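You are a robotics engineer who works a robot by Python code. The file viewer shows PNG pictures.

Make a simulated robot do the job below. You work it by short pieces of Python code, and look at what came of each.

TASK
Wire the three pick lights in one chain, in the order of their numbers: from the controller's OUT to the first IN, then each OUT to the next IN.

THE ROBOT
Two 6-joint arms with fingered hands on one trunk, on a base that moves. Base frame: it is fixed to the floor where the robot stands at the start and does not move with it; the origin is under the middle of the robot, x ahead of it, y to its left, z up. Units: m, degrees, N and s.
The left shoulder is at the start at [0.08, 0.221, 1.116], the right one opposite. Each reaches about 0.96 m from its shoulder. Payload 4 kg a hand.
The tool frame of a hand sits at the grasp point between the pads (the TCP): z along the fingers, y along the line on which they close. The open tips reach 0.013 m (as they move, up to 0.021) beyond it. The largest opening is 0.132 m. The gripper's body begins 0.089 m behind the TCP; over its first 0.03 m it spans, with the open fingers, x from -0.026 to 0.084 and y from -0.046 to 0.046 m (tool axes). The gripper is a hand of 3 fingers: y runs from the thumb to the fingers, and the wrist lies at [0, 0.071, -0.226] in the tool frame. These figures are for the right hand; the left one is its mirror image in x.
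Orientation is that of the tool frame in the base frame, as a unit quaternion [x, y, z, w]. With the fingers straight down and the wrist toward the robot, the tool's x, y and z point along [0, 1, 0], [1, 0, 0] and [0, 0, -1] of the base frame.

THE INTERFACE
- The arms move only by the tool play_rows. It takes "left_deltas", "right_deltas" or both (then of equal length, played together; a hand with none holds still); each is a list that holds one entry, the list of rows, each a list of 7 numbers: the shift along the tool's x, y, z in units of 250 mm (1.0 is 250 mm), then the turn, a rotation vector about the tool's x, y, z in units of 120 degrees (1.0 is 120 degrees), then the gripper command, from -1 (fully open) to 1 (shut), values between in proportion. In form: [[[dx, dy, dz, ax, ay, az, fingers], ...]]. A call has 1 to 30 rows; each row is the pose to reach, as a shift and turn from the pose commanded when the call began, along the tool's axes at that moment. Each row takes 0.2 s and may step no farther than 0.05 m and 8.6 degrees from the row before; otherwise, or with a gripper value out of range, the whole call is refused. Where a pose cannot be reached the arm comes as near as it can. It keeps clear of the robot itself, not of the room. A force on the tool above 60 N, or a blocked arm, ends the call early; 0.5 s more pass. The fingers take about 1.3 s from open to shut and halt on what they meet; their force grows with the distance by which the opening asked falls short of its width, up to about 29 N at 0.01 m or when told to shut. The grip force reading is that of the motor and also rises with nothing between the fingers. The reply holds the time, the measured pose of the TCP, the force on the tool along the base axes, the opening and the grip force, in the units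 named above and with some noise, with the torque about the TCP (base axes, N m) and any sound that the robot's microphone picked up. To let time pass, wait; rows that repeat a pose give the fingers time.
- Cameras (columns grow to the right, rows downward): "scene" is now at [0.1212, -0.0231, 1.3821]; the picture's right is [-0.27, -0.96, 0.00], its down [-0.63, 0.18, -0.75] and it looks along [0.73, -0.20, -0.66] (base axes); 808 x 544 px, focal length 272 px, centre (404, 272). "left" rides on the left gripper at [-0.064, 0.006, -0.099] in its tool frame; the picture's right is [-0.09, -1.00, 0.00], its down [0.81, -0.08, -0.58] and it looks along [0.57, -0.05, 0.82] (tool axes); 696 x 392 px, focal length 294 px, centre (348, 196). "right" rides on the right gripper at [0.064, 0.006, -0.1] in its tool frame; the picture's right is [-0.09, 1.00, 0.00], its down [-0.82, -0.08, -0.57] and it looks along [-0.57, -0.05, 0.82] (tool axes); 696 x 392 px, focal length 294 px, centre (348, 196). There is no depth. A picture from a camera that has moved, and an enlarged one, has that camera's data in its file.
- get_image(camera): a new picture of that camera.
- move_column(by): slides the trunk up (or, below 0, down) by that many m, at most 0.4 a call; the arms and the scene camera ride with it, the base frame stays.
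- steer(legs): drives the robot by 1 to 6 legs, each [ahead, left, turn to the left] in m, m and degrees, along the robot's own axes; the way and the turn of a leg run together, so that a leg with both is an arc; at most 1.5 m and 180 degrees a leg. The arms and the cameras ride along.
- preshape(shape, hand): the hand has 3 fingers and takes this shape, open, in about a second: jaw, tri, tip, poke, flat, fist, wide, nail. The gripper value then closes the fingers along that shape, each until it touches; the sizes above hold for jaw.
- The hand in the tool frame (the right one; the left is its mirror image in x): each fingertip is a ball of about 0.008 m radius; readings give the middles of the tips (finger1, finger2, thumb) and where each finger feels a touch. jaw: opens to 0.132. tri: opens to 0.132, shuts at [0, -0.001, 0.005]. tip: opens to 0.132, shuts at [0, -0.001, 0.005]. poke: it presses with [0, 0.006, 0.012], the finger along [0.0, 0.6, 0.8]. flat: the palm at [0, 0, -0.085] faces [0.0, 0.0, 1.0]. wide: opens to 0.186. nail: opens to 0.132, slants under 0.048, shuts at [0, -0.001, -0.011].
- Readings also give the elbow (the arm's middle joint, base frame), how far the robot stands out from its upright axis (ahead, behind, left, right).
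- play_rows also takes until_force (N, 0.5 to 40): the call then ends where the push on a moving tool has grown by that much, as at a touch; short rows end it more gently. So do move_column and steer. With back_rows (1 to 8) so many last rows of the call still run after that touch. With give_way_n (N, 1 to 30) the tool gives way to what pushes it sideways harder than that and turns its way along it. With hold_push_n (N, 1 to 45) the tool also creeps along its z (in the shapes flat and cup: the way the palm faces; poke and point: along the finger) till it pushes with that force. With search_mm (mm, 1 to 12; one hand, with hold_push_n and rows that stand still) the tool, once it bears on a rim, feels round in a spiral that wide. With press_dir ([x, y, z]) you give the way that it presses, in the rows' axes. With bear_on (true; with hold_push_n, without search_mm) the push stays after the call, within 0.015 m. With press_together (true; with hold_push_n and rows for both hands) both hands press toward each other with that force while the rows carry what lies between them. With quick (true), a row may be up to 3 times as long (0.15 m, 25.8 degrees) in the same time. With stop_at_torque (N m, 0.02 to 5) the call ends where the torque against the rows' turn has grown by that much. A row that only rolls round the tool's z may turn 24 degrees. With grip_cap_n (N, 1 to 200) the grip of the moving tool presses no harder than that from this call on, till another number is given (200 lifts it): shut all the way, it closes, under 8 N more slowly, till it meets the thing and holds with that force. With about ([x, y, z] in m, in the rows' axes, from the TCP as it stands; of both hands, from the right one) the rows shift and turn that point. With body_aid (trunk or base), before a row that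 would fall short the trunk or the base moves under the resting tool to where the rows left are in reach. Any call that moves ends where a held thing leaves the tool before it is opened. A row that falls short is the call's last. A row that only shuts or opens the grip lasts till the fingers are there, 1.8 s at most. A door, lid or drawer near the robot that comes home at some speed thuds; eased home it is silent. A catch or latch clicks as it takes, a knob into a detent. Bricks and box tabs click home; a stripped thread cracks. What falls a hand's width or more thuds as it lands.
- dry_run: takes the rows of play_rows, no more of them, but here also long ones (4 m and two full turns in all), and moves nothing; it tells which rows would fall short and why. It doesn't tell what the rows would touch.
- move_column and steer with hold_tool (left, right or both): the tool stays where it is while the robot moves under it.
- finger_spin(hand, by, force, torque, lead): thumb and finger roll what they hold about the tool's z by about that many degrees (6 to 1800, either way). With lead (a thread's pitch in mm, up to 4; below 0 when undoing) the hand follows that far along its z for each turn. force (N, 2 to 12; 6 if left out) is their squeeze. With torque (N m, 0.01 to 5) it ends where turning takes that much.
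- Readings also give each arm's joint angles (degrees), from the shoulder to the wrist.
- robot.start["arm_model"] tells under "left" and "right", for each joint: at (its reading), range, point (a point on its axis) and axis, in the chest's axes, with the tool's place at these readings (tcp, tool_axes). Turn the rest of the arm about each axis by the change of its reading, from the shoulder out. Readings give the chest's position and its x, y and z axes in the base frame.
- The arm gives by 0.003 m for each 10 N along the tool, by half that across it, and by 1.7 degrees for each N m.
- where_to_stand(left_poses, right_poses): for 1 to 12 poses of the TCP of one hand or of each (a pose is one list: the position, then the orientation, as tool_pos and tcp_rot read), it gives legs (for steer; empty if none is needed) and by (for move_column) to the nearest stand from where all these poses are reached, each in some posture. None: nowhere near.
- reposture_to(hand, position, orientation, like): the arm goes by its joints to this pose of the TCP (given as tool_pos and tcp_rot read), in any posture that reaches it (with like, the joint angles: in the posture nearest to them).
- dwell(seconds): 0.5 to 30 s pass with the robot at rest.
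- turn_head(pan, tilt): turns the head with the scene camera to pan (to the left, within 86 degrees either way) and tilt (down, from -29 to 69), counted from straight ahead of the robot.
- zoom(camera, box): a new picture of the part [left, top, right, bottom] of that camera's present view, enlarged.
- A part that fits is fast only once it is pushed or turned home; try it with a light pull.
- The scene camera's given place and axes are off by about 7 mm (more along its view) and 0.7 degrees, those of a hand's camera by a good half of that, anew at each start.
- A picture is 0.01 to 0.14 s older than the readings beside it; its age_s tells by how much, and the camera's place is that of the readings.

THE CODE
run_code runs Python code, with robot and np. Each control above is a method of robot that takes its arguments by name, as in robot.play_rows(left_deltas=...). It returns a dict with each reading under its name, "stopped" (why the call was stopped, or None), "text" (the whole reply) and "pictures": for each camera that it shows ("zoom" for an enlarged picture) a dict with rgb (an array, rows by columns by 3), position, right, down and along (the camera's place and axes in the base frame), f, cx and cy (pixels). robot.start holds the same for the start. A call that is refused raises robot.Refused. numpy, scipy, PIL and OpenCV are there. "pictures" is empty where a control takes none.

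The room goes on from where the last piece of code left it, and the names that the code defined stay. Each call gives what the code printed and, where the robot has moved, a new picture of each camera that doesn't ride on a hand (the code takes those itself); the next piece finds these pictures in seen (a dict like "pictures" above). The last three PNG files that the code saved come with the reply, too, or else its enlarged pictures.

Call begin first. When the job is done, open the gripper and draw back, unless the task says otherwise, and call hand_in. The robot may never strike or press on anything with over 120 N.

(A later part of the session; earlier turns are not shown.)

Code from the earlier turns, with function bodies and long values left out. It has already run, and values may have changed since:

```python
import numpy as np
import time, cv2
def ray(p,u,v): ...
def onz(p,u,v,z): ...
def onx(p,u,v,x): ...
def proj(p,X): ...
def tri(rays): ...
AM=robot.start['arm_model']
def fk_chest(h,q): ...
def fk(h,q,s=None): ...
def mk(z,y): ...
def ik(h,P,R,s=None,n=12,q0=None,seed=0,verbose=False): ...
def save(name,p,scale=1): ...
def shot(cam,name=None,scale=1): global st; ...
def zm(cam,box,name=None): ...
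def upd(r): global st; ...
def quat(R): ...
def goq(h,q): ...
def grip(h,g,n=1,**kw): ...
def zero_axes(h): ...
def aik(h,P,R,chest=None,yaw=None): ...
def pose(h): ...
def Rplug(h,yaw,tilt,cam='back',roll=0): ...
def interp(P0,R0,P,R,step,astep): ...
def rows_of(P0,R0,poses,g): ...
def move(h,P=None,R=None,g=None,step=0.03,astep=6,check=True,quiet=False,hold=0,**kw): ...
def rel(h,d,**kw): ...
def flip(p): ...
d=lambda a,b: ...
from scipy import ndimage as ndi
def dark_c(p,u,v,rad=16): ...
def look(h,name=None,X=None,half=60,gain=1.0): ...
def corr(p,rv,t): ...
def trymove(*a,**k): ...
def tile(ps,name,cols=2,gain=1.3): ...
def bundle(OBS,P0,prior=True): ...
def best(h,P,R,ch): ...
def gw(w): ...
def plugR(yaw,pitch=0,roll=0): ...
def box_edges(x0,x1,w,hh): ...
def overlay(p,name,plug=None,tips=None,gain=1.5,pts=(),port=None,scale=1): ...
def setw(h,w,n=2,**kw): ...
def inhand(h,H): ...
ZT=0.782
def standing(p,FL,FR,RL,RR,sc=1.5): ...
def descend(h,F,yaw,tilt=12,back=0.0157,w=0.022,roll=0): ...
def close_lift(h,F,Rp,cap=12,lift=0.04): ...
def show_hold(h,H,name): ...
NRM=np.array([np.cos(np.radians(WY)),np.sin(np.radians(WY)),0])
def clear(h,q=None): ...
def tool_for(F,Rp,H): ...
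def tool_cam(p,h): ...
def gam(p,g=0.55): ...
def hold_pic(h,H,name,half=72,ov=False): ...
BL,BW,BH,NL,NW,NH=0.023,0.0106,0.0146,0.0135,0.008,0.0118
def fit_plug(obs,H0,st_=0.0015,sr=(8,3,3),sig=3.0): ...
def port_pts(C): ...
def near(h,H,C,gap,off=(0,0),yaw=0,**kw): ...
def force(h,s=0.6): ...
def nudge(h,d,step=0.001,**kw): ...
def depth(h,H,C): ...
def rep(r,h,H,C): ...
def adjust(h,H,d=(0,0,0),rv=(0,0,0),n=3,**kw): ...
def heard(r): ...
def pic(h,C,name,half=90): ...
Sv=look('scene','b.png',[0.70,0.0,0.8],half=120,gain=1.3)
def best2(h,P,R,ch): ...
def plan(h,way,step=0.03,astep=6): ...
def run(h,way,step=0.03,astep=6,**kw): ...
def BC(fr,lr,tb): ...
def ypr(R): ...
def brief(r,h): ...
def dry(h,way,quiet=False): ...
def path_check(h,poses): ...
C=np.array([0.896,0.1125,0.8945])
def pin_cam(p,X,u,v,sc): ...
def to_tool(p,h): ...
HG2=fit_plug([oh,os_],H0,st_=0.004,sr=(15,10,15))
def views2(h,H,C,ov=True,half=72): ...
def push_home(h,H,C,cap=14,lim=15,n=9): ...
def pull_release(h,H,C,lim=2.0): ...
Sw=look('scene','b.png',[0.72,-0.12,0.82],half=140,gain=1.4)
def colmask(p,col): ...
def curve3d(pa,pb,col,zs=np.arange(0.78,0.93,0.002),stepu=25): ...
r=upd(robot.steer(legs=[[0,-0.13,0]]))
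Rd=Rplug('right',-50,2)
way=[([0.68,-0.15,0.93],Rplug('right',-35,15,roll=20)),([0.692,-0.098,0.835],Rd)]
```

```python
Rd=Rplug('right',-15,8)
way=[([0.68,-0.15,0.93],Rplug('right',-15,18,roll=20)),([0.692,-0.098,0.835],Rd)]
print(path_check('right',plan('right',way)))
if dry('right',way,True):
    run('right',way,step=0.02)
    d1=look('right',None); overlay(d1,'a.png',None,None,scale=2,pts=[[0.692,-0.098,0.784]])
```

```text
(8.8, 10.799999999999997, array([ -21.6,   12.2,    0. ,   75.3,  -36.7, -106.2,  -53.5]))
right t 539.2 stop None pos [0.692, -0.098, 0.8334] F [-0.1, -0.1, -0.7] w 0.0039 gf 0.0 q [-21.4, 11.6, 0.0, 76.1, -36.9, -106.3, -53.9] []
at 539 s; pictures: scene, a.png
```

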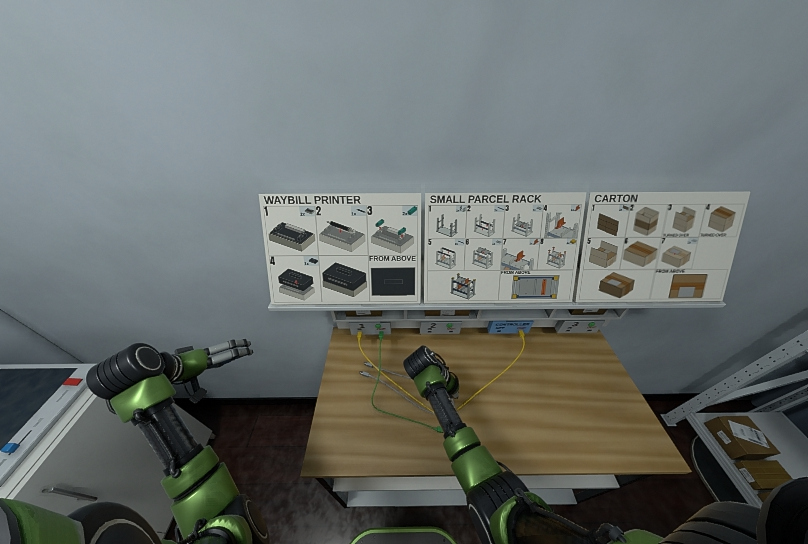

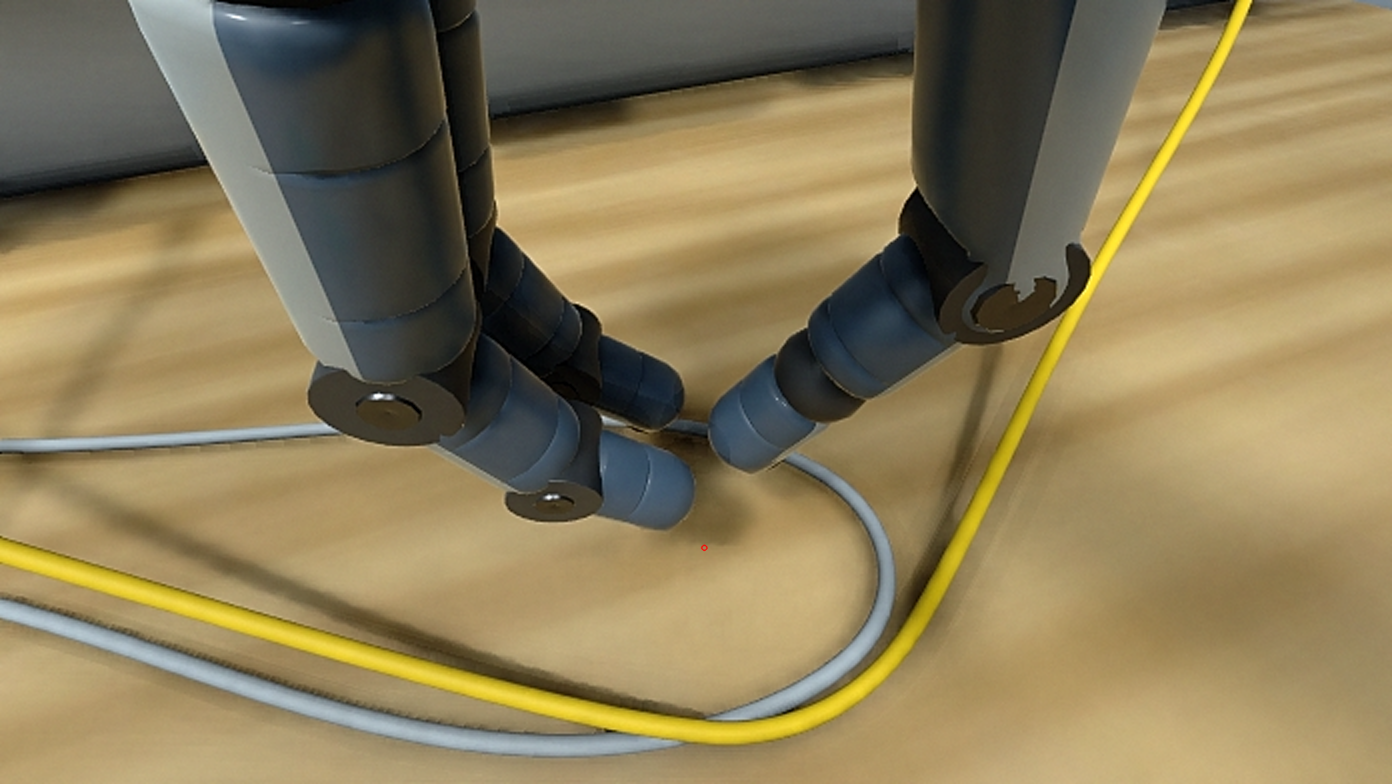

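```python
Rd=Rplug('right',-15,3,roll=6)
move('right',[0.692,-0.098,0.808],Rd,step=0.008,astep=3)
r=nudge('right',[0,0,-0.018],step=0.002,until_force=2); brief(r,'right'); print(r.get('right_touch'))
z0=pose('right')[0][2]
way=[([0.715,-0.145,z0],Rd),([0.775,-0.215,z0],Rd)]
print(path_check('right',plan('right',way)))
if dry('right',way,True):
    run('right',way,step=0.008,until_force=6)
    d1=look('right',None); overlay(d1,'a.png',None,None,scale=1.5)
    Sw=look('scene','b.png',[0.74,-0.08,0.82],half=120,gain=1.4)
```

```text
right t 540.6 stop None pos [0.6907, -0.0991, 0.8095] F [1.0, 1.4, -0.3] w 0.0039 gf 0.0 q [-17.4, 12.3, 0.0, 72.4, -29.6, -101.3, -56.6] []
right t 542.9 stop stopped in row 9 (right hand): the force on the tool changed by as much as was asked; the commanded pose now lies on the row's line, as far along as the tool got pos [0.6915, -0.0982, 0.7965] F [0.8, -1.0, 1.7] w 0.0032 gf 0.1 q [-17.3, 12.9, 0.0, 69.4, -29.5, -99.2, -55.4] []
[None, None, [0.0045, -0.0114, 0.0152]]
(17.9, 4.699999999999996, array([ -2.1,  25.3,   0. ,  50.7, -33.1, -86.2, -64.9]))
right t 549.9 stop None pos [0.7754, -0.2152, 0.7971] F [-0.2, -0.4, -0.6] w 0.0035 gf 0.1 q [-2.0, 24.4, 0.0, 52.5, -32.8, -86.8, -65.6] []
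at 550 s; pictures: scene, a.png, b.png
```

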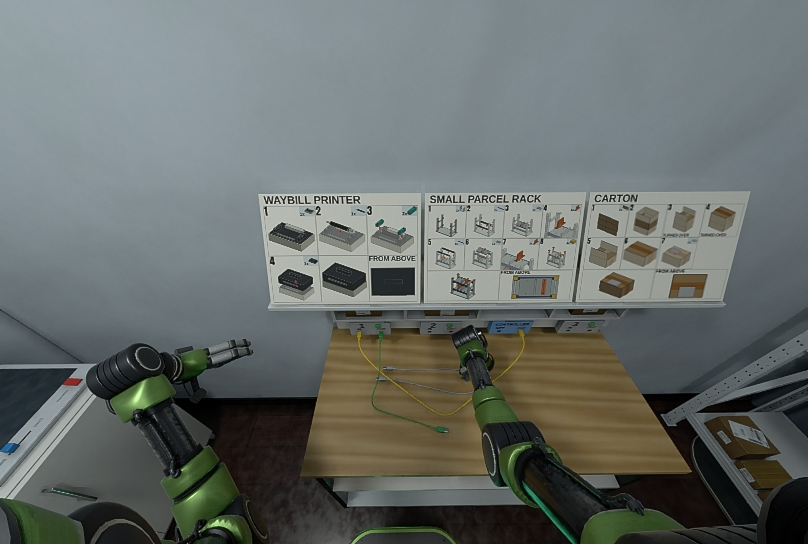

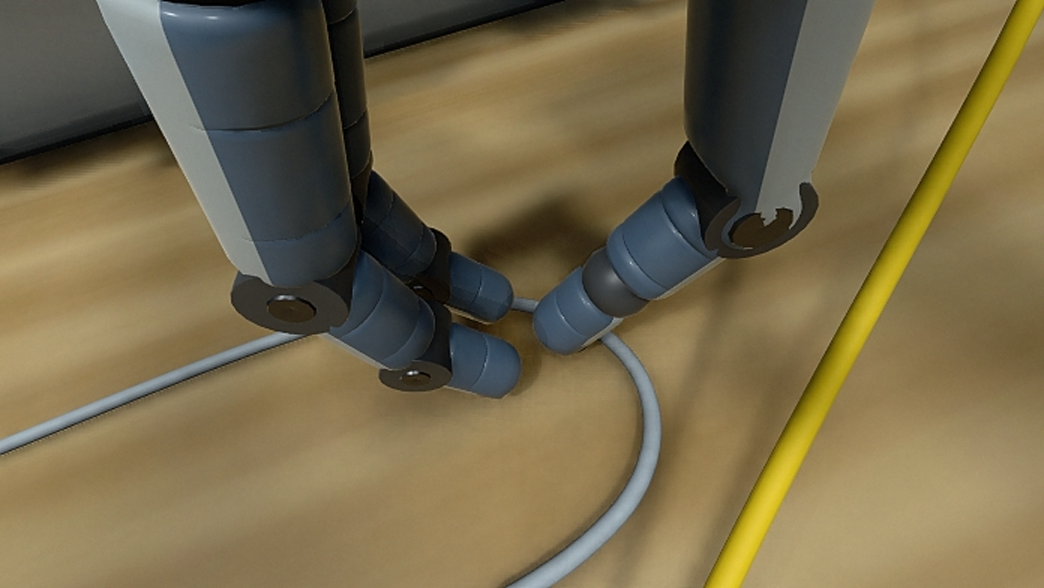

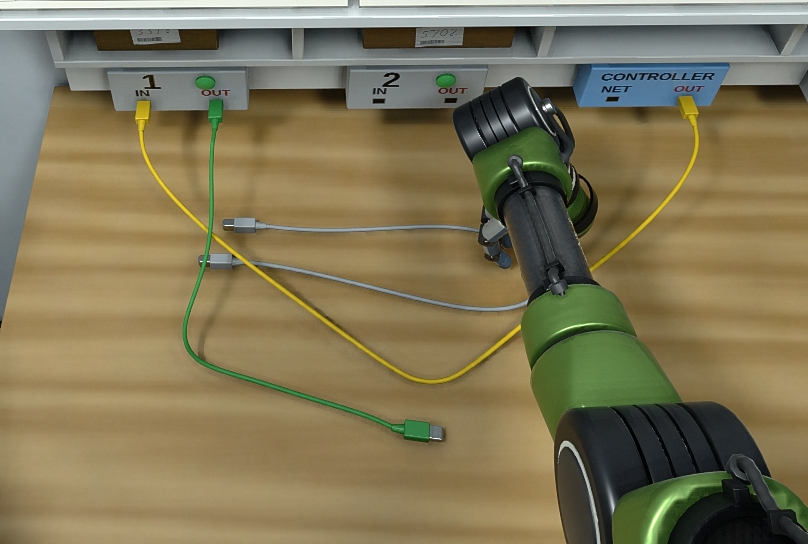

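```python
Rd2=Rplug('right',-5,10,roll=-12)
way=[([0.815,-0.27,z0+0.0003],Rplug('right',-10,6,roll=0)),([0.835,-0.325,z0+0.001],Rd2)]
print(path_check('right',plan('right',way)))
if dry('right',way,True):
    run('right',way,step=0.008,astep=2,until_force=6); print(clear('right'))
    d1=look('right',None); overlay(d1,'a.png',None,None,scale=1.5)
    Sw=look('scene','b.png',[0.74,-0.12,0.82],half=120,gain=1.4)
```

```text
(11.9, 12.6, array([  2.3,  42.6,   0. ,  13.9, -59.9, -66.7, -52.3]))
right t 555.5 stop None pos [0.8347, -0.3245, 0.7971] F [-0.5, 1.5, 3.7] w 0.0039 gf 0.2 q [2.3, 39.8, 0.0, 20.1, -58.6, -68.6, -55.3] []
{'wrist': [0.806, -0.206, 1.002], 'dx': np.float64(-0.099), 'gap': np.float64(0.043), 'ledge': np.float64(0.076), 'elbow': [0.529, -0.202, 1.207]}
at 556 s; pictures: scene, a.png, b.png
```

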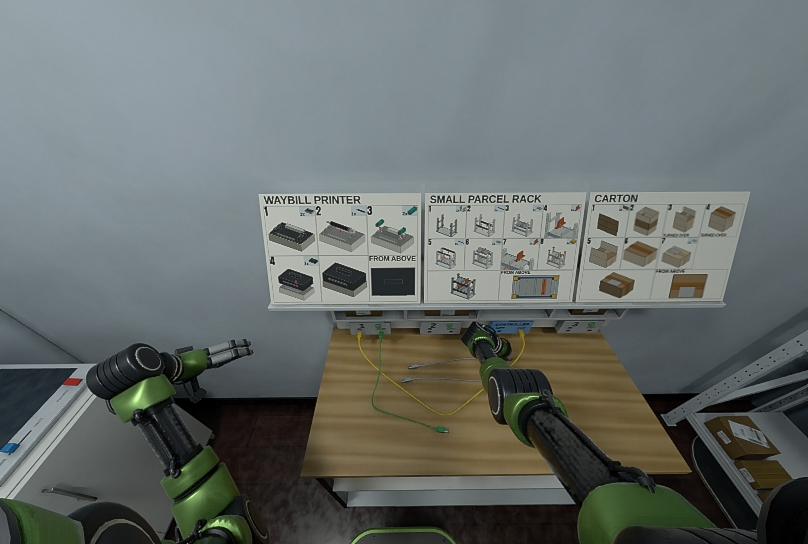

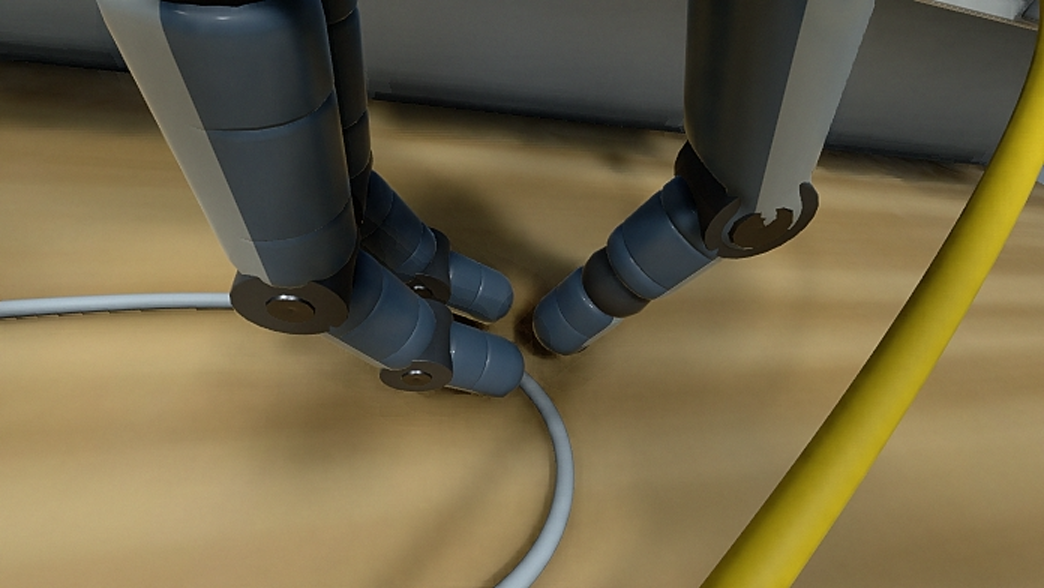

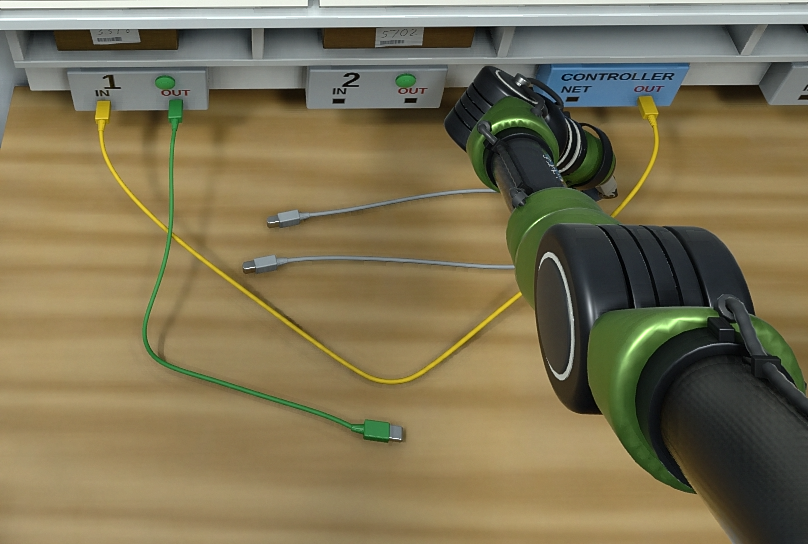

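```python
import inspect
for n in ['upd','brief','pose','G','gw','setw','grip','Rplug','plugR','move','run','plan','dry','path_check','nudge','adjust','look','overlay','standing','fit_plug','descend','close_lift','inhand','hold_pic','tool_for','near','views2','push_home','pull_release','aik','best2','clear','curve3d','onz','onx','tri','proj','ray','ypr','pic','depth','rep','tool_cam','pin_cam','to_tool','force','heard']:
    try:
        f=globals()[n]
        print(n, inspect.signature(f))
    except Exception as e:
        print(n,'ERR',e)
print(pose('right'), pose('left'))
```

```text
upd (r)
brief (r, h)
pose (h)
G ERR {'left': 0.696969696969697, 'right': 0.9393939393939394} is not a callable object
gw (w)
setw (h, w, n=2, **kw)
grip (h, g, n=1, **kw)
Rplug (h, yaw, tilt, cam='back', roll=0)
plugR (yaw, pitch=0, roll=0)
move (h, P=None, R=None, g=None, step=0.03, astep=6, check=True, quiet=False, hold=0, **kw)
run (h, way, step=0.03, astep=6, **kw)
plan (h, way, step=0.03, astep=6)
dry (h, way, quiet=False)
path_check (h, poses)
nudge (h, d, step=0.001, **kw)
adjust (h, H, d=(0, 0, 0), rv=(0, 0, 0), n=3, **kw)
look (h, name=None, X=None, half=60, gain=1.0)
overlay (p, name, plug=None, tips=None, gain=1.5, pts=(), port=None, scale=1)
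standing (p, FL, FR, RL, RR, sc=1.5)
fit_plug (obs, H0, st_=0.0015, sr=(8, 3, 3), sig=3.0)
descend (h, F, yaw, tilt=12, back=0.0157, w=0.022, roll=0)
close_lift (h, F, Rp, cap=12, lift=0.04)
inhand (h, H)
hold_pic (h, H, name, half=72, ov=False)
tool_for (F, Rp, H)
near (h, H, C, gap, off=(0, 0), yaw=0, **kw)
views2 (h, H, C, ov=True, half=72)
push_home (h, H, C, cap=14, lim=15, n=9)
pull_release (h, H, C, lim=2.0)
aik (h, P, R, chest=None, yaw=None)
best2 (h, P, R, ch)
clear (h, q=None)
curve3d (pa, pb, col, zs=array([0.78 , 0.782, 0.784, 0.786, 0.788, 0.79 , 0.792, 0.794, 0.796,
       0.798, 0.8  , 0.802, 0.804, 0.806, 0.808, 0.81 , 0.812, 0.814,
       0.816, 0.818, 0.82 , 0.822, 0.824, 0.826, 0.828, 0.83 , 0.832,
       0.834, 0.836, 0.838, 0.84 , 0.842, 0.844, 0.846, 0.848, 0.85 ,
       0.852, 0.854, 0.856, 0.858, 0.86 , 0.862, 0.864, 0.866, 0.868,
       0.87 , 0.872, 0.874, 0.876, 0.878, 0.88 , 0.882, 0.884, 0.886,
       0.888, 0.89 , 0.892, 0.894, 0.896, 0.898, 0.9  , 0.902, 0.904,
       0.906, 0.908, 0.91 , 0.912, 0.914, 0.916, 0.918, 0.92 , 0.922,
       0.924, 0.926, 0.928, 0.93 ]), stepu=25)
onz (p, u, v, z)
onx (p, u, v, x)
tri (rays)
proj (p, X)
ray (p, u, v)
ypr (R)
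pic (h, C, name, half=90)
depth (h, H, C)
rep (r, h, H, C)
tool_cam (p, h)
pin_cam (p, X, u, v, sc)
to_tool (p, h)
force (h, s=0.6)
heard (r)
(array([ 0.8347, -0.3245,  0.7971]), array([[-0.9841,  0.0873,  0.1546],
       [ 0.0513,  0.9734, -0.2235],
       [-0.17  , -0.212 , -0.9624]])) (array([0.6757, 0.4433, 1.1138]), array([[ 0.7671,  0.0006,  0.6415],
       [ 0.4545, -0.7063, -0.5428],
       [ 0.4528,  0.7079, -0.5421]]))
at 556 s; pictures: none, as the robot has not moved
```

```python
p=look('scene','s.png')
```

```text
at 556 s; pictures: s.png
```

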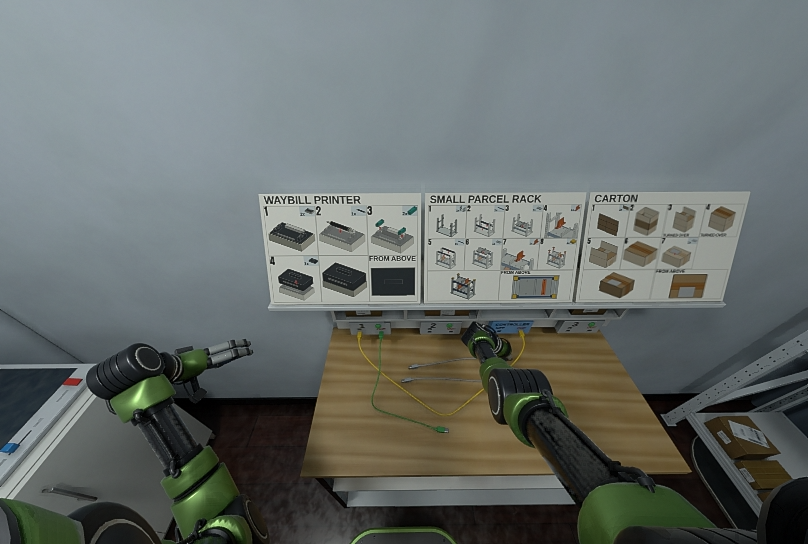

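```python
P,R=pose('right')
r=move('right',P+[0,0,0.03],R,step=0.006)
P,R=pose('right')
way=[(P+[-0.03,0.02,0.05],R),(np.array([0.70,-0.25,0.98]),Rplug('right',0,10,roll=0))]
if dry('right',way): run('right',way)
p=look('scene','s.png',np.array([0.75,-0.15,0.79]),half=130)
p2=look('right','r.png',gain=1.3)
```

```text
right t 557.2 stop None pos [0.8335, -0.324, 0.8267] F [0.2, -0.1, -0.8] w 0.0036 gf 0.1 q [2.2, 31.4, 0.0, 41.0, -55.3, -75.4, -66.3] []
dry: every row is in reach
right fingertips at the last pose, as now bent (base frame): [[0.689, -0.24, 0.972], [0.712, -0.241, 0.977], [0.7, -0.262, 0.976]]
Traceback (most recent call last):
  File "code107", line 5, in <module>
    if dry('right',way): run('right',way)
                         ~~~^^^^^^^^^^^^^
  File "code66", line 9, in run
    ps=plan(h,way,step,astep); w,j,q=path_check(h,ps)
                                     ~~~~~~~~~~^^^^^^
  File "code86", line 11, in path_check
    if led<0.012 or gap<0.008: raise RuntimeError(f'wrist too near: ledge {led} face {gap}')
                               ^^^^^^^^^^^^^^^^^^^^^^^^^^^^^^^^^^^^^^^^^^^^^^^^^^^^^^^^^^^^^
RuntimeError: wrist too near: ledge -0.008 face 0.064
at 557 s; pictures: scene
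```

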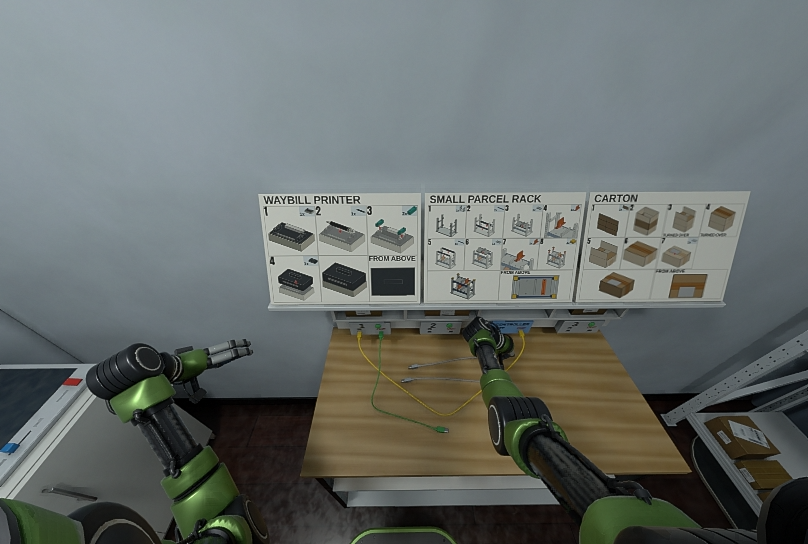

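```python
P,R=pose('right')
way=[(np.array([0.79,-0.27,0.85]),Rplug('right',-5,14,roll=-8)),(np.array([0.73,-0.24,0.89]),Rplug('right',0,14,roll=-4)),(np.array([0.70,-0.24,0.96]),Rplug('right',0,12,roll=0))]
if dry('right',way): run('right',way)
p=look('scene','s.png',np.array([0.75,-0.15,0.79]),half=130)
p2=look('right','r.png',gain=1.3)
```

```text
dry: every row is in reach
right fingertips at the last pose, as now bent (base frame): [[0.689, -0.23, 0.952], [0.713, -0.231, 0.958], [0.701, -0.252, 0.956]]
right t 559.5 stop None pos [0.6993, -0.2416, 0.9616] F [0.0, -0.5, 0.0] w 0.0036 gf 0.0 q [-2.3, 3.1, 0.0, 107.5, -41.1, -98.5, -92.8] []
at 559 s; pictures: scene, s.png, r.png
```

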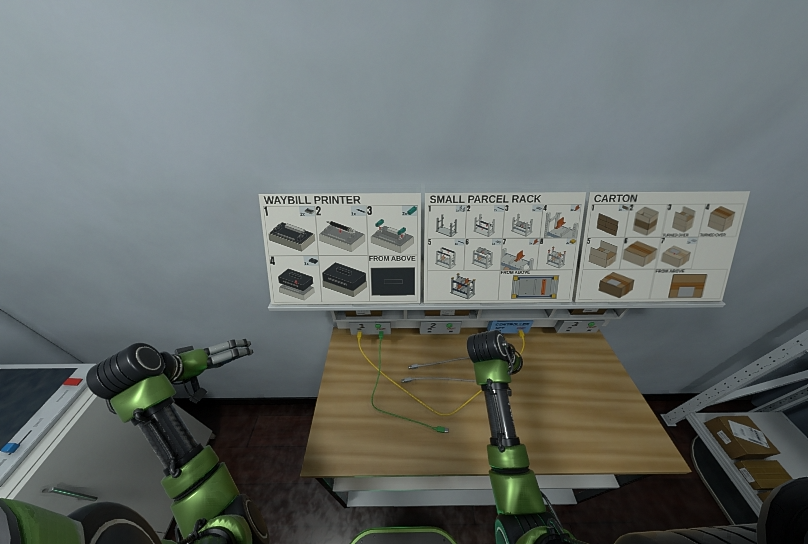

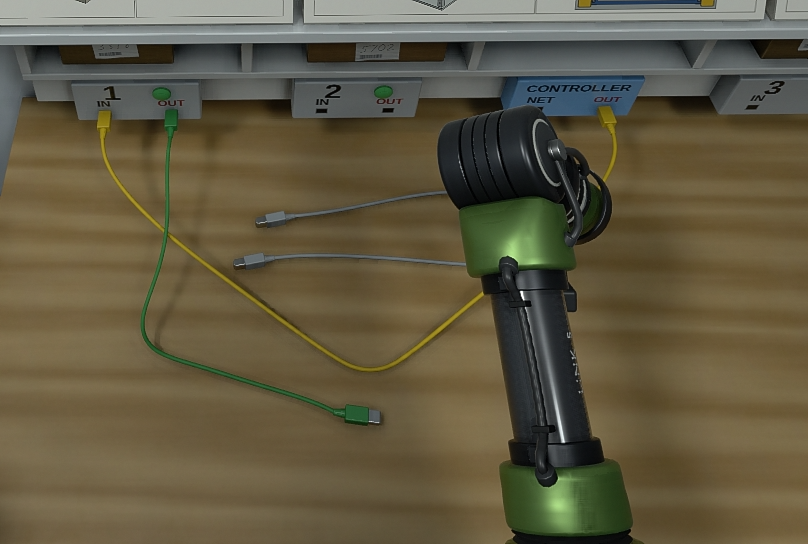

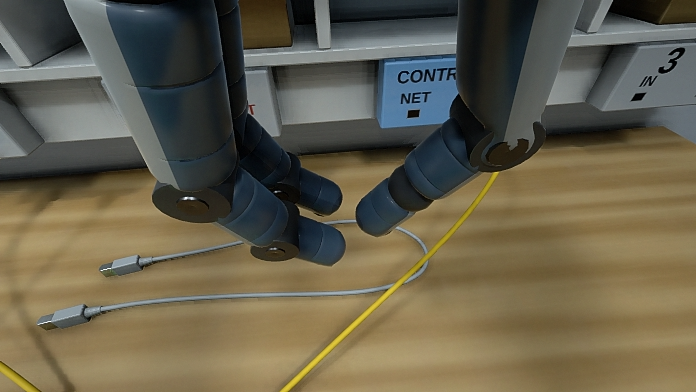

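```python
print(AM['right']['range'])
poses=[((0.78,-0.02,0.797),100,11),((0.78,-0.02,0.86),100,11),((0.74,-0.10,0.96),60,11),((0.72,-0.3,0.98),0,11),((0.72,-0.55,0.96),-45,11),((0.72,-0.82,0.90),-65,11),((0.74,-0.66,0.82),-30,11),((0.74,-0.66,0.797),-20,11)]
for by in (0.02,-0.1,-0.2,-0.3):
  for cz in (1.36,1.42,1.47,1.52):
    print(by,cz,[best2('right',np.array(P),Rplug('right',y,t),(0.177,by,cz)) for P,y,t in poses])
```

```text
[[-107.0, 107.0], [-66.0, 124.0], [0.0, 0.0], [2.0, 147.0], [-164.0, 164.0], [-115.0, 115.0], [-172.0, 172.0]]
0.02 1.36 [0, 1, 24, 5, 3, None, 41, 44]
0.02 1.42 [-1, 0, 33, 12, 9, None, 21, None]
0.02 1.47 [-3, -1, 39, 18, 15, None, None, None]
0.02 1.52 [-7, -2, 42, 24, 21, None, None, None]
-0.1 1.36 [15, 14, 21, -3, -7, 18, 27, 36]
-0.1 1.42 [16, 15, 30, 3, -1, None, 35, 45]
-0.1 1.47 [18, 16, 37, 8, 4, None, 42, 39]
-0.1 1.52 [None, 17, 44, 14, 10, None, None, None]
-0.2 1.36 [27, 25, 21, -9, -15, 3, 18, 27]
-0.2 1.42 [32, 27, 28, -3, -9, 11, 25, 35]
-0.2 1.47 [None, 31, 35, 2, -4, 19, 32, 42]
-0.2 1.52 [None, None, 41, 7, 1, None, 41, 36]
-0.3 1.36 [None, 37, 23, -13, -23, -6, 9, 18]
-0.3 1.42 [None, None, 30, -7, -17, 0, 17, 26]
-0.3 1.47 [None, None, 36, -2, -12, 7, 23, 33]
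-0.3 1.52 [None, None, 43, 3, -5, 15, 31, 41]
at 559 s; pictures: none, as the robot has not moved
```

```python
r=upd(robot.steer(legs=[[-0.003,-0.14,0]])); print(r['stopped'],r['chest position'])
r=upd(robot.move_column(by=-0.025)); print(r['stopped'],r['chest position'])
setw('right',0.03)
way=[(np.array([0.74,-0.15,0.90]),Rplug('right',50,11)),(np.array([0.775,-0.03,0.865]),Rplug('right',100,11))]
if dry('right',way): run('right',way)
p=look('right','r.png',gain=1.2)
pz=look('right',None,np.array([0.78,-0.015,0.79]),half=90); overlay(gam(pz,0.7),'a.png',None,None,scale=1.5,gain=1.1)
```

```text
None [0.1773, -0.1179, 1.4695]
None [0.1772, -0.1186, 1.4447]
dry: every row is in reach
right fingertips at the last pose, as now bent (base frame): [[0.754, -0.044, 0.858], [0.75, -0.021, 0.863], [0.798, -0.025, 0.862]]
right t 568.0 stop None pos [0.7756, -0.0289, 0.8665] F [-0.1, -0.2, -0.5] w 0.0289 gf 0.0 q [-27.9, 21.6, 0.0, 71.1, -5.5, -51.7, -155.1] []
at 568 s; pictures: scene, r.png, a.png
```

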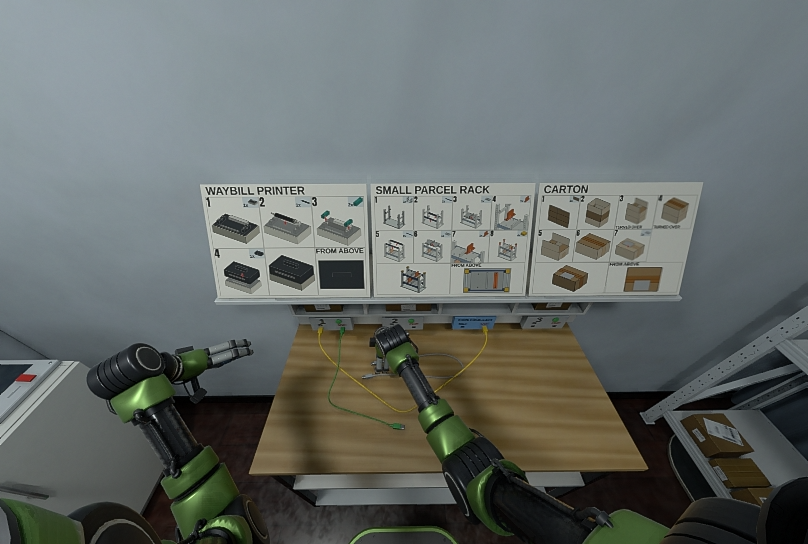

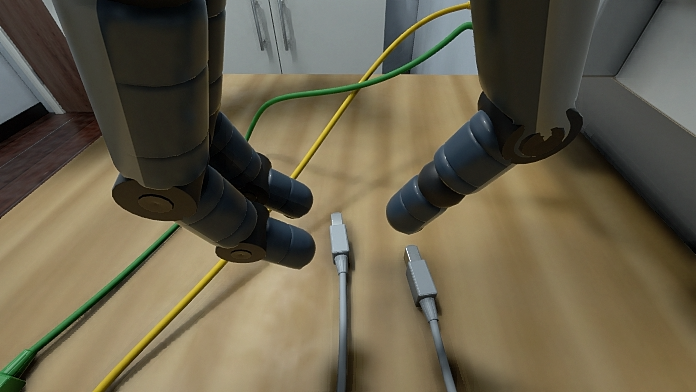

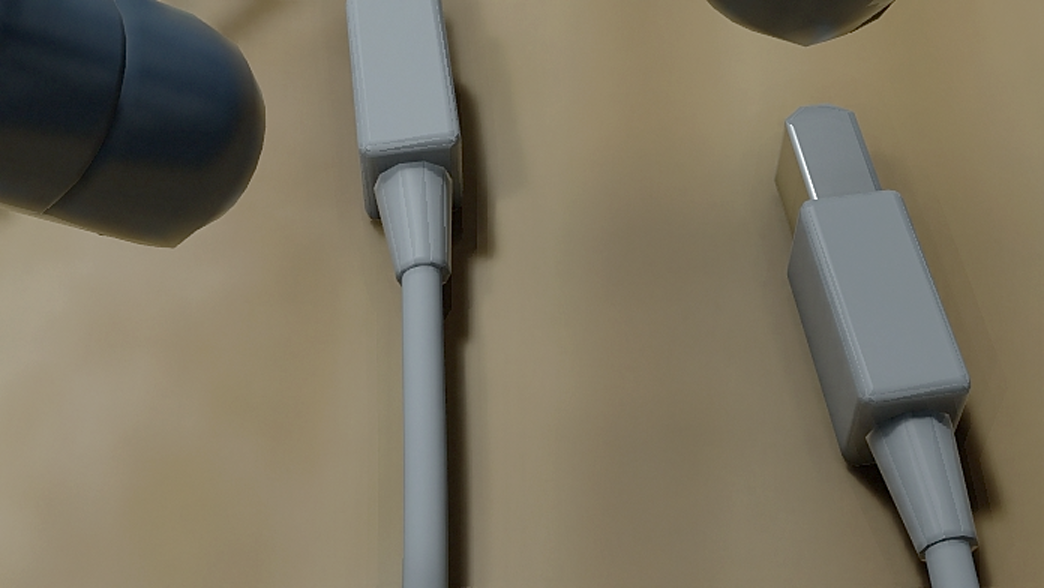

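```python
F,Rp,yaw=standing(pz,(803,203),(900,190),(865,397),(968,386))
Pg=F-Rp[:,0]*0.0155; Pg[2]=0.797
print(aik('right',Pg,Rplug('right',yaw,11))[:2])
print(onz(p,340,240,ZT+BH))
```

```text
len 0.022187998466711257 w 0.010533805771434578 0.010106004856423262 yaw 101.74666393021556 F [ 0.8118 -0.0004  0.7893]
[(np.float64(15.8), array([ -26.8,   35.6,    0. ,   35.8,   -4.8,  -30. , -156.2])), (np.float64(-11.2), array([-26.8,  35.6,   0. ,  35.8, 175.2,  30. ,  23.8]))]
[0.7631 0.0115 0.7966]
at 568 s; pictures: none, as the robot has not moved
```

```python
setw('right',0.022)
Pg=F-Rp[:,0]*0.0155; Pg[2]=0.84
move('right',Pg,Rplug('right',yaw,11),step=0.015)
r=descend('right',F,yaw,tilt=11,back=0.0150)
pz=look('right',None,F-Rp[:,0]*0.01,half=90); overlay(gam(pz,0.7),'a.png',(F,Rp),None,scale=1.5,gain=1.1)
```

```text
right t 570.2 stop None pos [0.814, -0.0146, 0.8387] F [-1.2, 0.1, 0.1] w 0.0217 gf 0.0 q [-26.9, 30.7, 0.0, 52.2, -3.9, -41.7, -157.2] []
right t 574.5 stop stopped in row 10 (right hand): the force on the tool changed by as much as was asked; the commanded pose now lies on the row's line, as far along as the tool got pos [0.8138, -0.0141, 0.7974] F [0.7, 0.2, 1.5] w 0.0218 gf 0.0 q [-26.9, 34.5, 0.0, 38.4, -4.9, -31.5, -156.3] []
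[[0.0164, 0.0181, 0.0144], None, None]
at 574 s; pictures: scene, a.png
```

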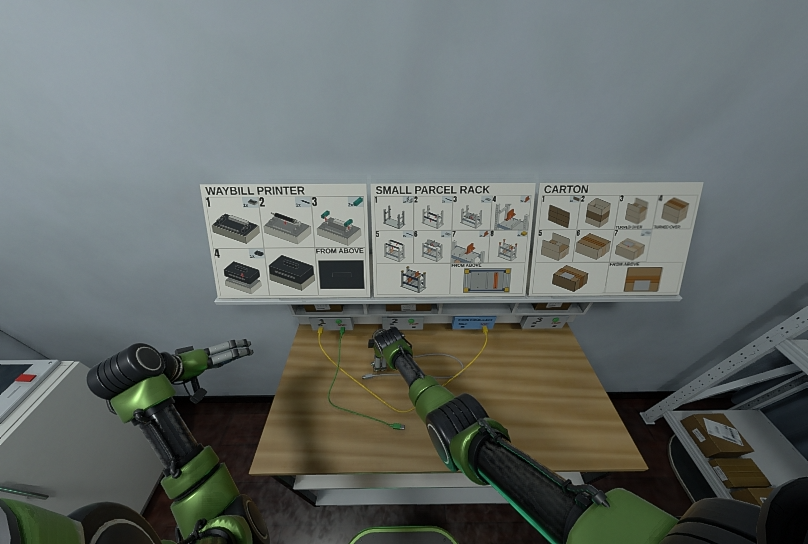

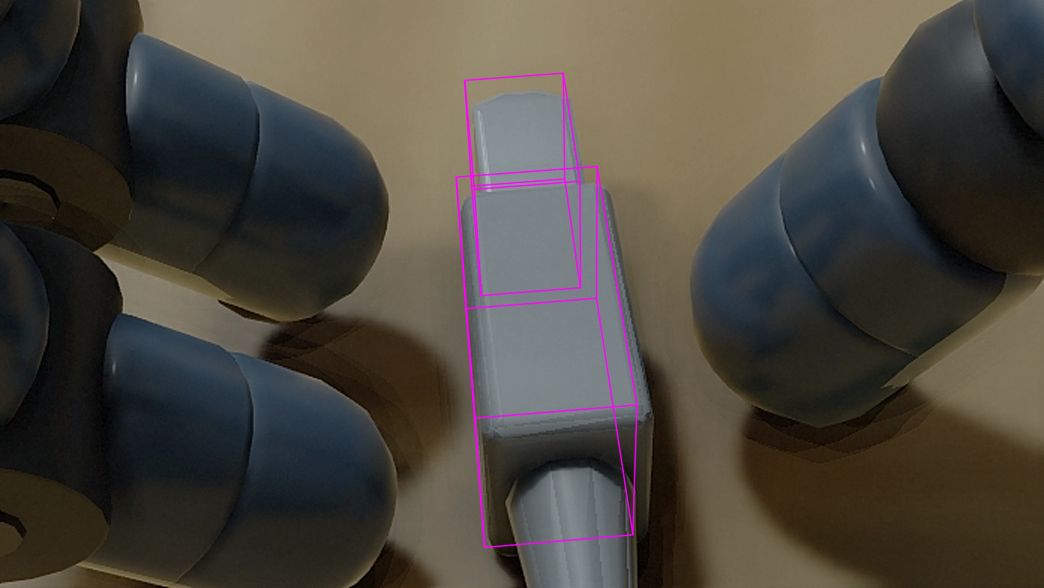

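```python
F2=F-Rp[:,0]*0.0015
H=close_lift('right',F2,Rp,cap=12,lift=0.04)
q=hold_pic('right',H,'a.png',ov=True)
way=[(np.array([0.78,-0.03,0.90]),Rplug('right',95,20)),(np.array([0.75,-0.12,0.98]),Rplug('right',60,30))]
if dry('right',way): run('right',way,step=0.02,astep=4)
p=look('scene','s.png',np.array([0.75,-0.25,0.79]),half=150)
p2=look('right','r.png',gain=1.3)
```

```text
right t 576.7 stop None pos [0.815, -0.0152, 0.7981] F [0.7, 0.0, 0.5] w 0.0094 gf 11.7 q [-26.9, 33.9, 0.0, 39.4, -4.7, -32.0, -156.5] []
[[0.0129, 0.0124, 0.0049], [-0.0121, 0.0116, 0.0044], [-0.0005, -0.0116, 0.0028]] [[0.0118, 0.0072, 0.0037], [-0.0108, 0.0071, 0.0043], [-0.0001, -0.0049, 0.0033]]
right t 578.3 stop None pos [0.8129, -0.0159, 0.8371] F [-0.7, 0.3, 0.5] w 0.0094 gf 12.1 q [-27.0, 30.4, 0.0, 52.3, -3.9, -41.3, -157.6] []
[[0.0119, 0.0063, 0.0032], [-0.0108, 0.007, 0.0047], [-0.0003, -0.0051, 0.0033]]
dry: every row is in reach
right fingertips at the last pose, as now bent (base frame): [[0.736, -0.12, 0.97], [0.747, -0.102, 0.982], [0.761, -0.124, 0.978]]
right t 581.6 stop None pos [0.7508, -0.119, 0.9816] F [-1.2, -0.2, -0.3] w 0.0094 gf 12.2 q [-21.3, 5.5, 0.0, 108.1, -17.8, -68.3, -116.1] []
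at 582 s; pictures: scene, a.png, s.png, r.png
```

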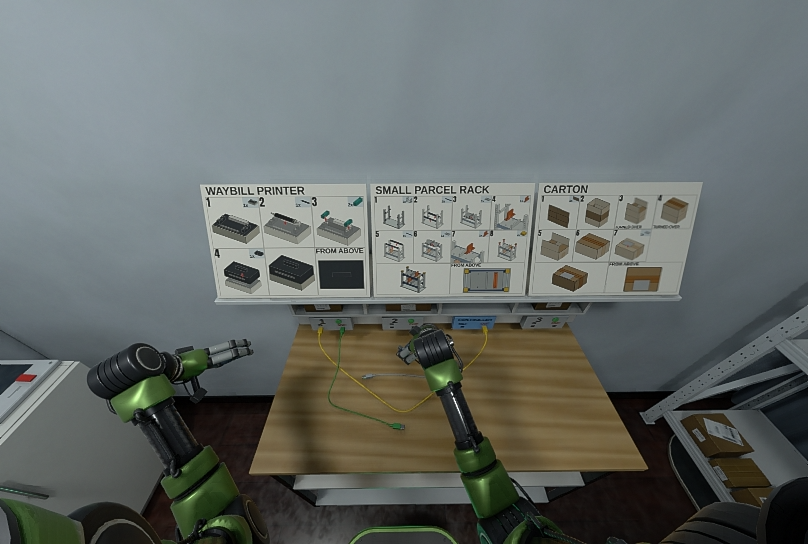

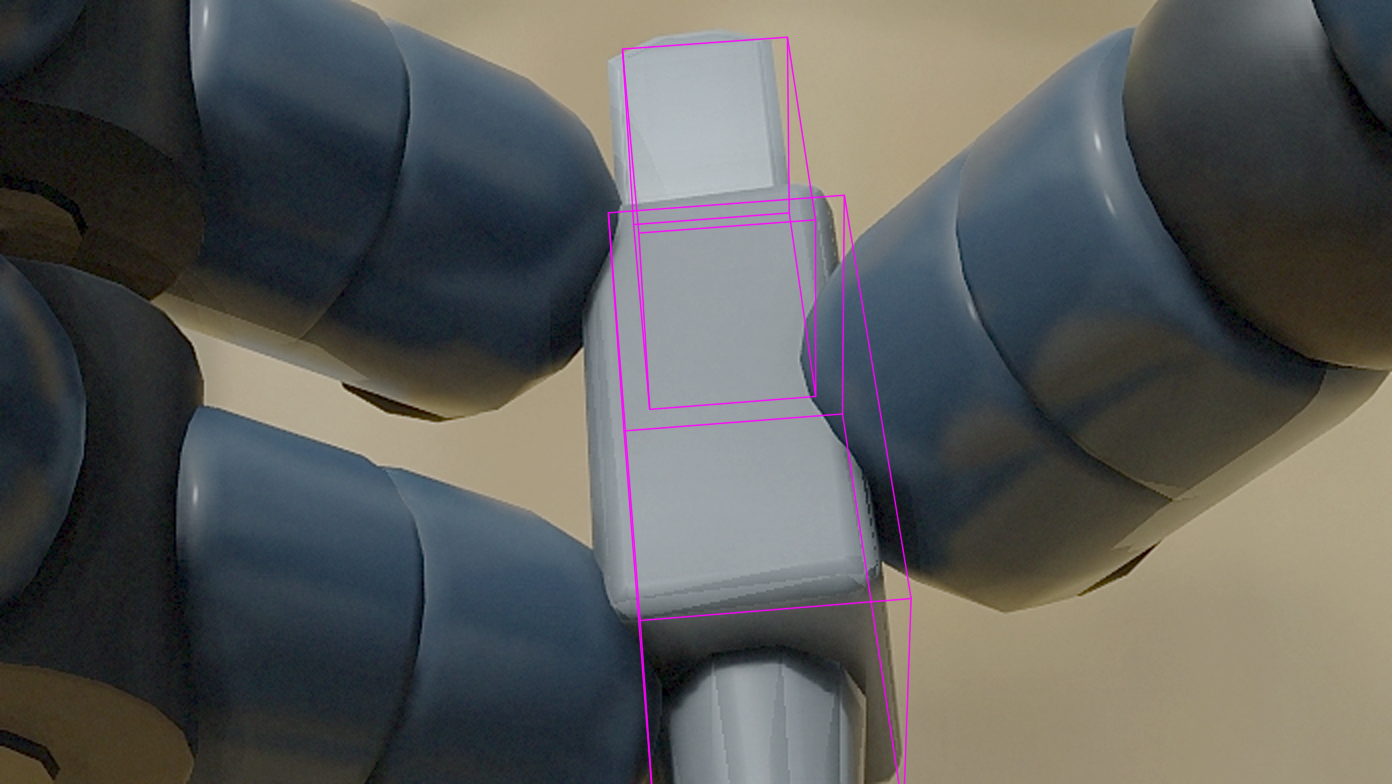

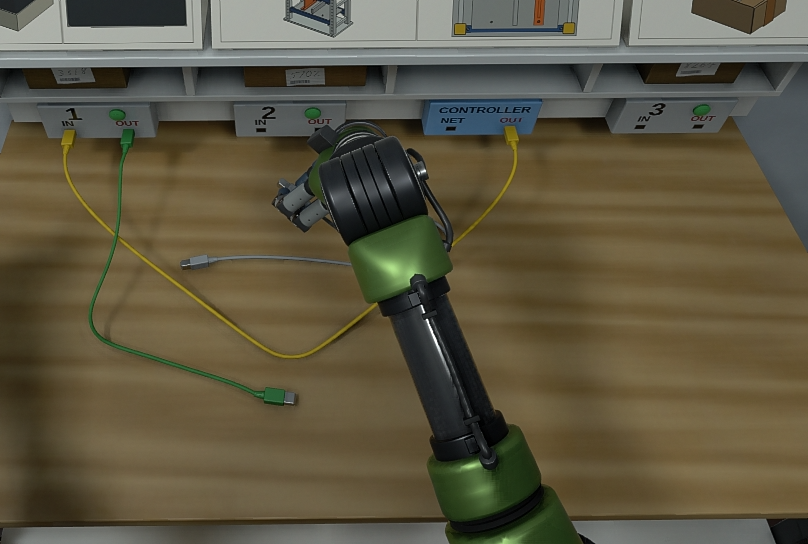

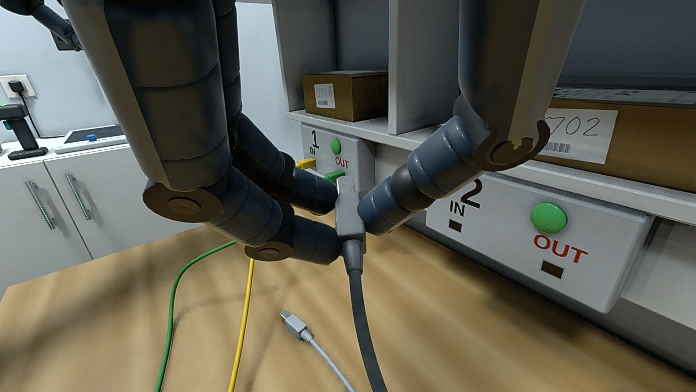

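```python
way=[(np.array([0.76,-0.17,1.07]),Rplug('right',35,45)),(np.array([0.76,-0.30,1.08]),Rplug('right',-5,52)),(np.array([0.76,-0.42,1.06]),Rplug('right',-35,52))]
if dry('right',way): run('right',way,step=0.02,astep=4)
p=look('scene','s.png',np.array([0.75,-0.25,0.79]),half=150)
p2=look('left','l.png',gain=1.3)
```

```text
dry: every row is in reach
right fingertips at the last pose, as now bent (base frame): [[0.764, -0.408, 1.047], [0.776, -0.417, 1.066], [0.755, -0.431, 1.058]]
right t 587.5 stop None pos [0.76, -0.4189, 1.0613] F [0.4, 0.1, -0.6] w 0.0095 gf 12.3 q [-9.7, 6.5, 0.0, 110.9, -65.9, -105.0, -50.1] []
at 589 s; pictures: scene, s.png, l.png
```

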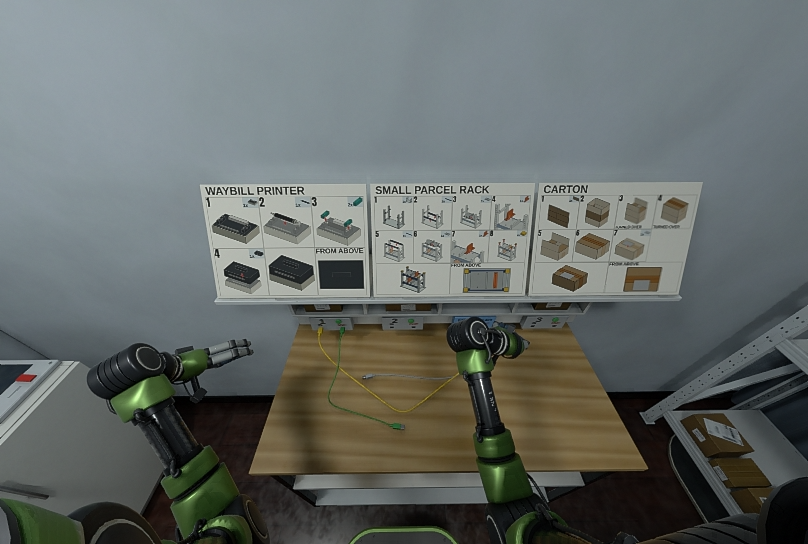

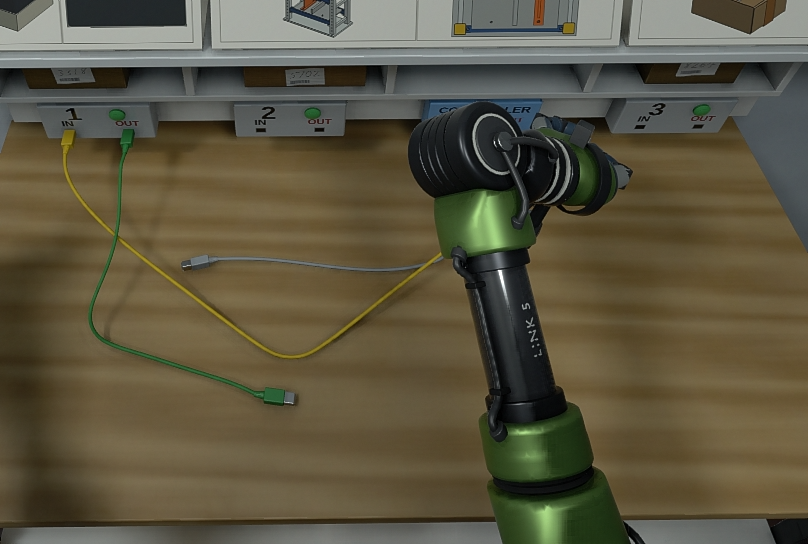

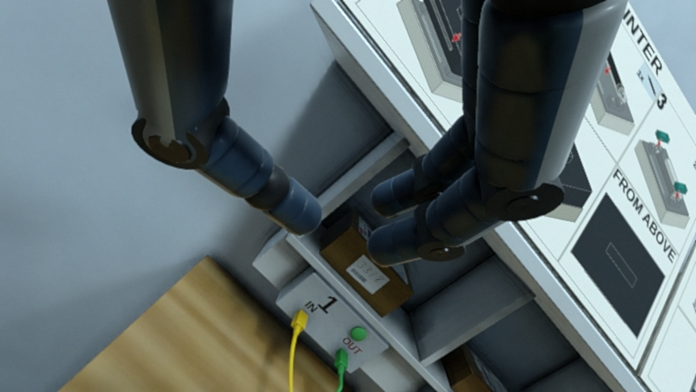

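```python
way=[(np.array([0.73,-0.40,1.12]),Rplug('right',-35,62)),(np.array([0.72,-0.42,1.21]),Rplug('right',-40,72))]
for P,R in way: print(aik('right',P,R)[:1])
if dry('right',way): run('right',way,step=0.015,astep=4)
p=look('scene','s.png',np.array([0.75,-0.25,0.79]),half=150)
```

```text
[(np.float64(8.9), array([ -16.1,    2.8,    0. ,  119.9,  -75.1, -106.1,  -48.2]))]
[(np.float64(9.0), array([ -16.3,    6.5,    0. ,  125.8,  -85.9, -106. ,  -52.3]))]
dry: every row is in reach
right fingertips at the last pose, as now bent (base frame): [[0.727, -0.412, 1.196], [0.733, -0.417, 1.219], [0.715, -0.433, 1.207]]
right t 591.4 stop None pos [0.7172, -0.4199, 1.208] F [0.0, 0.6, -0.1] w 0.0095 gf 12.2 q [-16.5, 5.9, 0.0, 126.6, -86.0, -105.7, -52.6] []
at 593 s; pictures: scene, s.png
```

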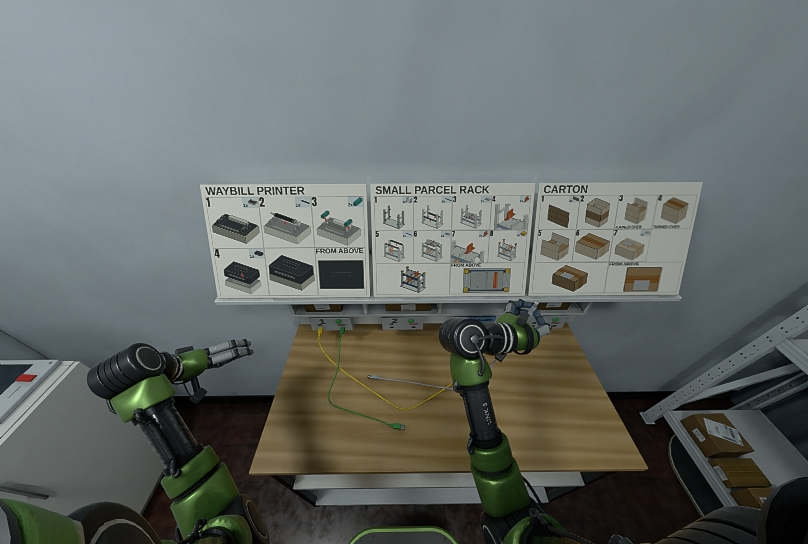

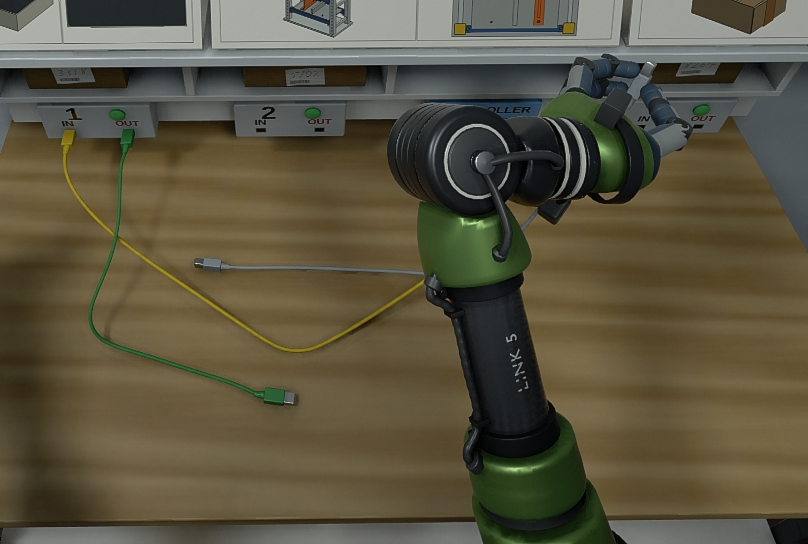

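```python
print(pose('left')[0])
way=[(np.array([0.66,0.12,1.02]),Rplug('left',-45,30,roll=0))]
for P,R in way: print(aik('left',P,R)[:1])
if dry('left',way): run('left',way)
p2=look('left','l.png',gain=1.3)
```

```text
[0.6757 0.3033 1.0892]
[(np.float64(15.9), array([   7.7,   -9.8,    0. ,  131.1,   -4.1,  -72.8, -133.5]))]
dry: every row is in reach
left fingertips at the last pose, as now bent (base frame): [[0.642, 0.112, 1.01], [0.657, 0.097, 1.022], [0.675, 0.131, 1.017]]
left t 596.5 stop None pos [0.6614, 0.119, 1.021] F [-0.2, 0.1, -0.9] w 0.0205 gf 0.1 q [7.8, -10.0, 0.0, 131.6, -4.0, -73.2, -133.6] []
at 596 s; pictures: scene, l.png
```

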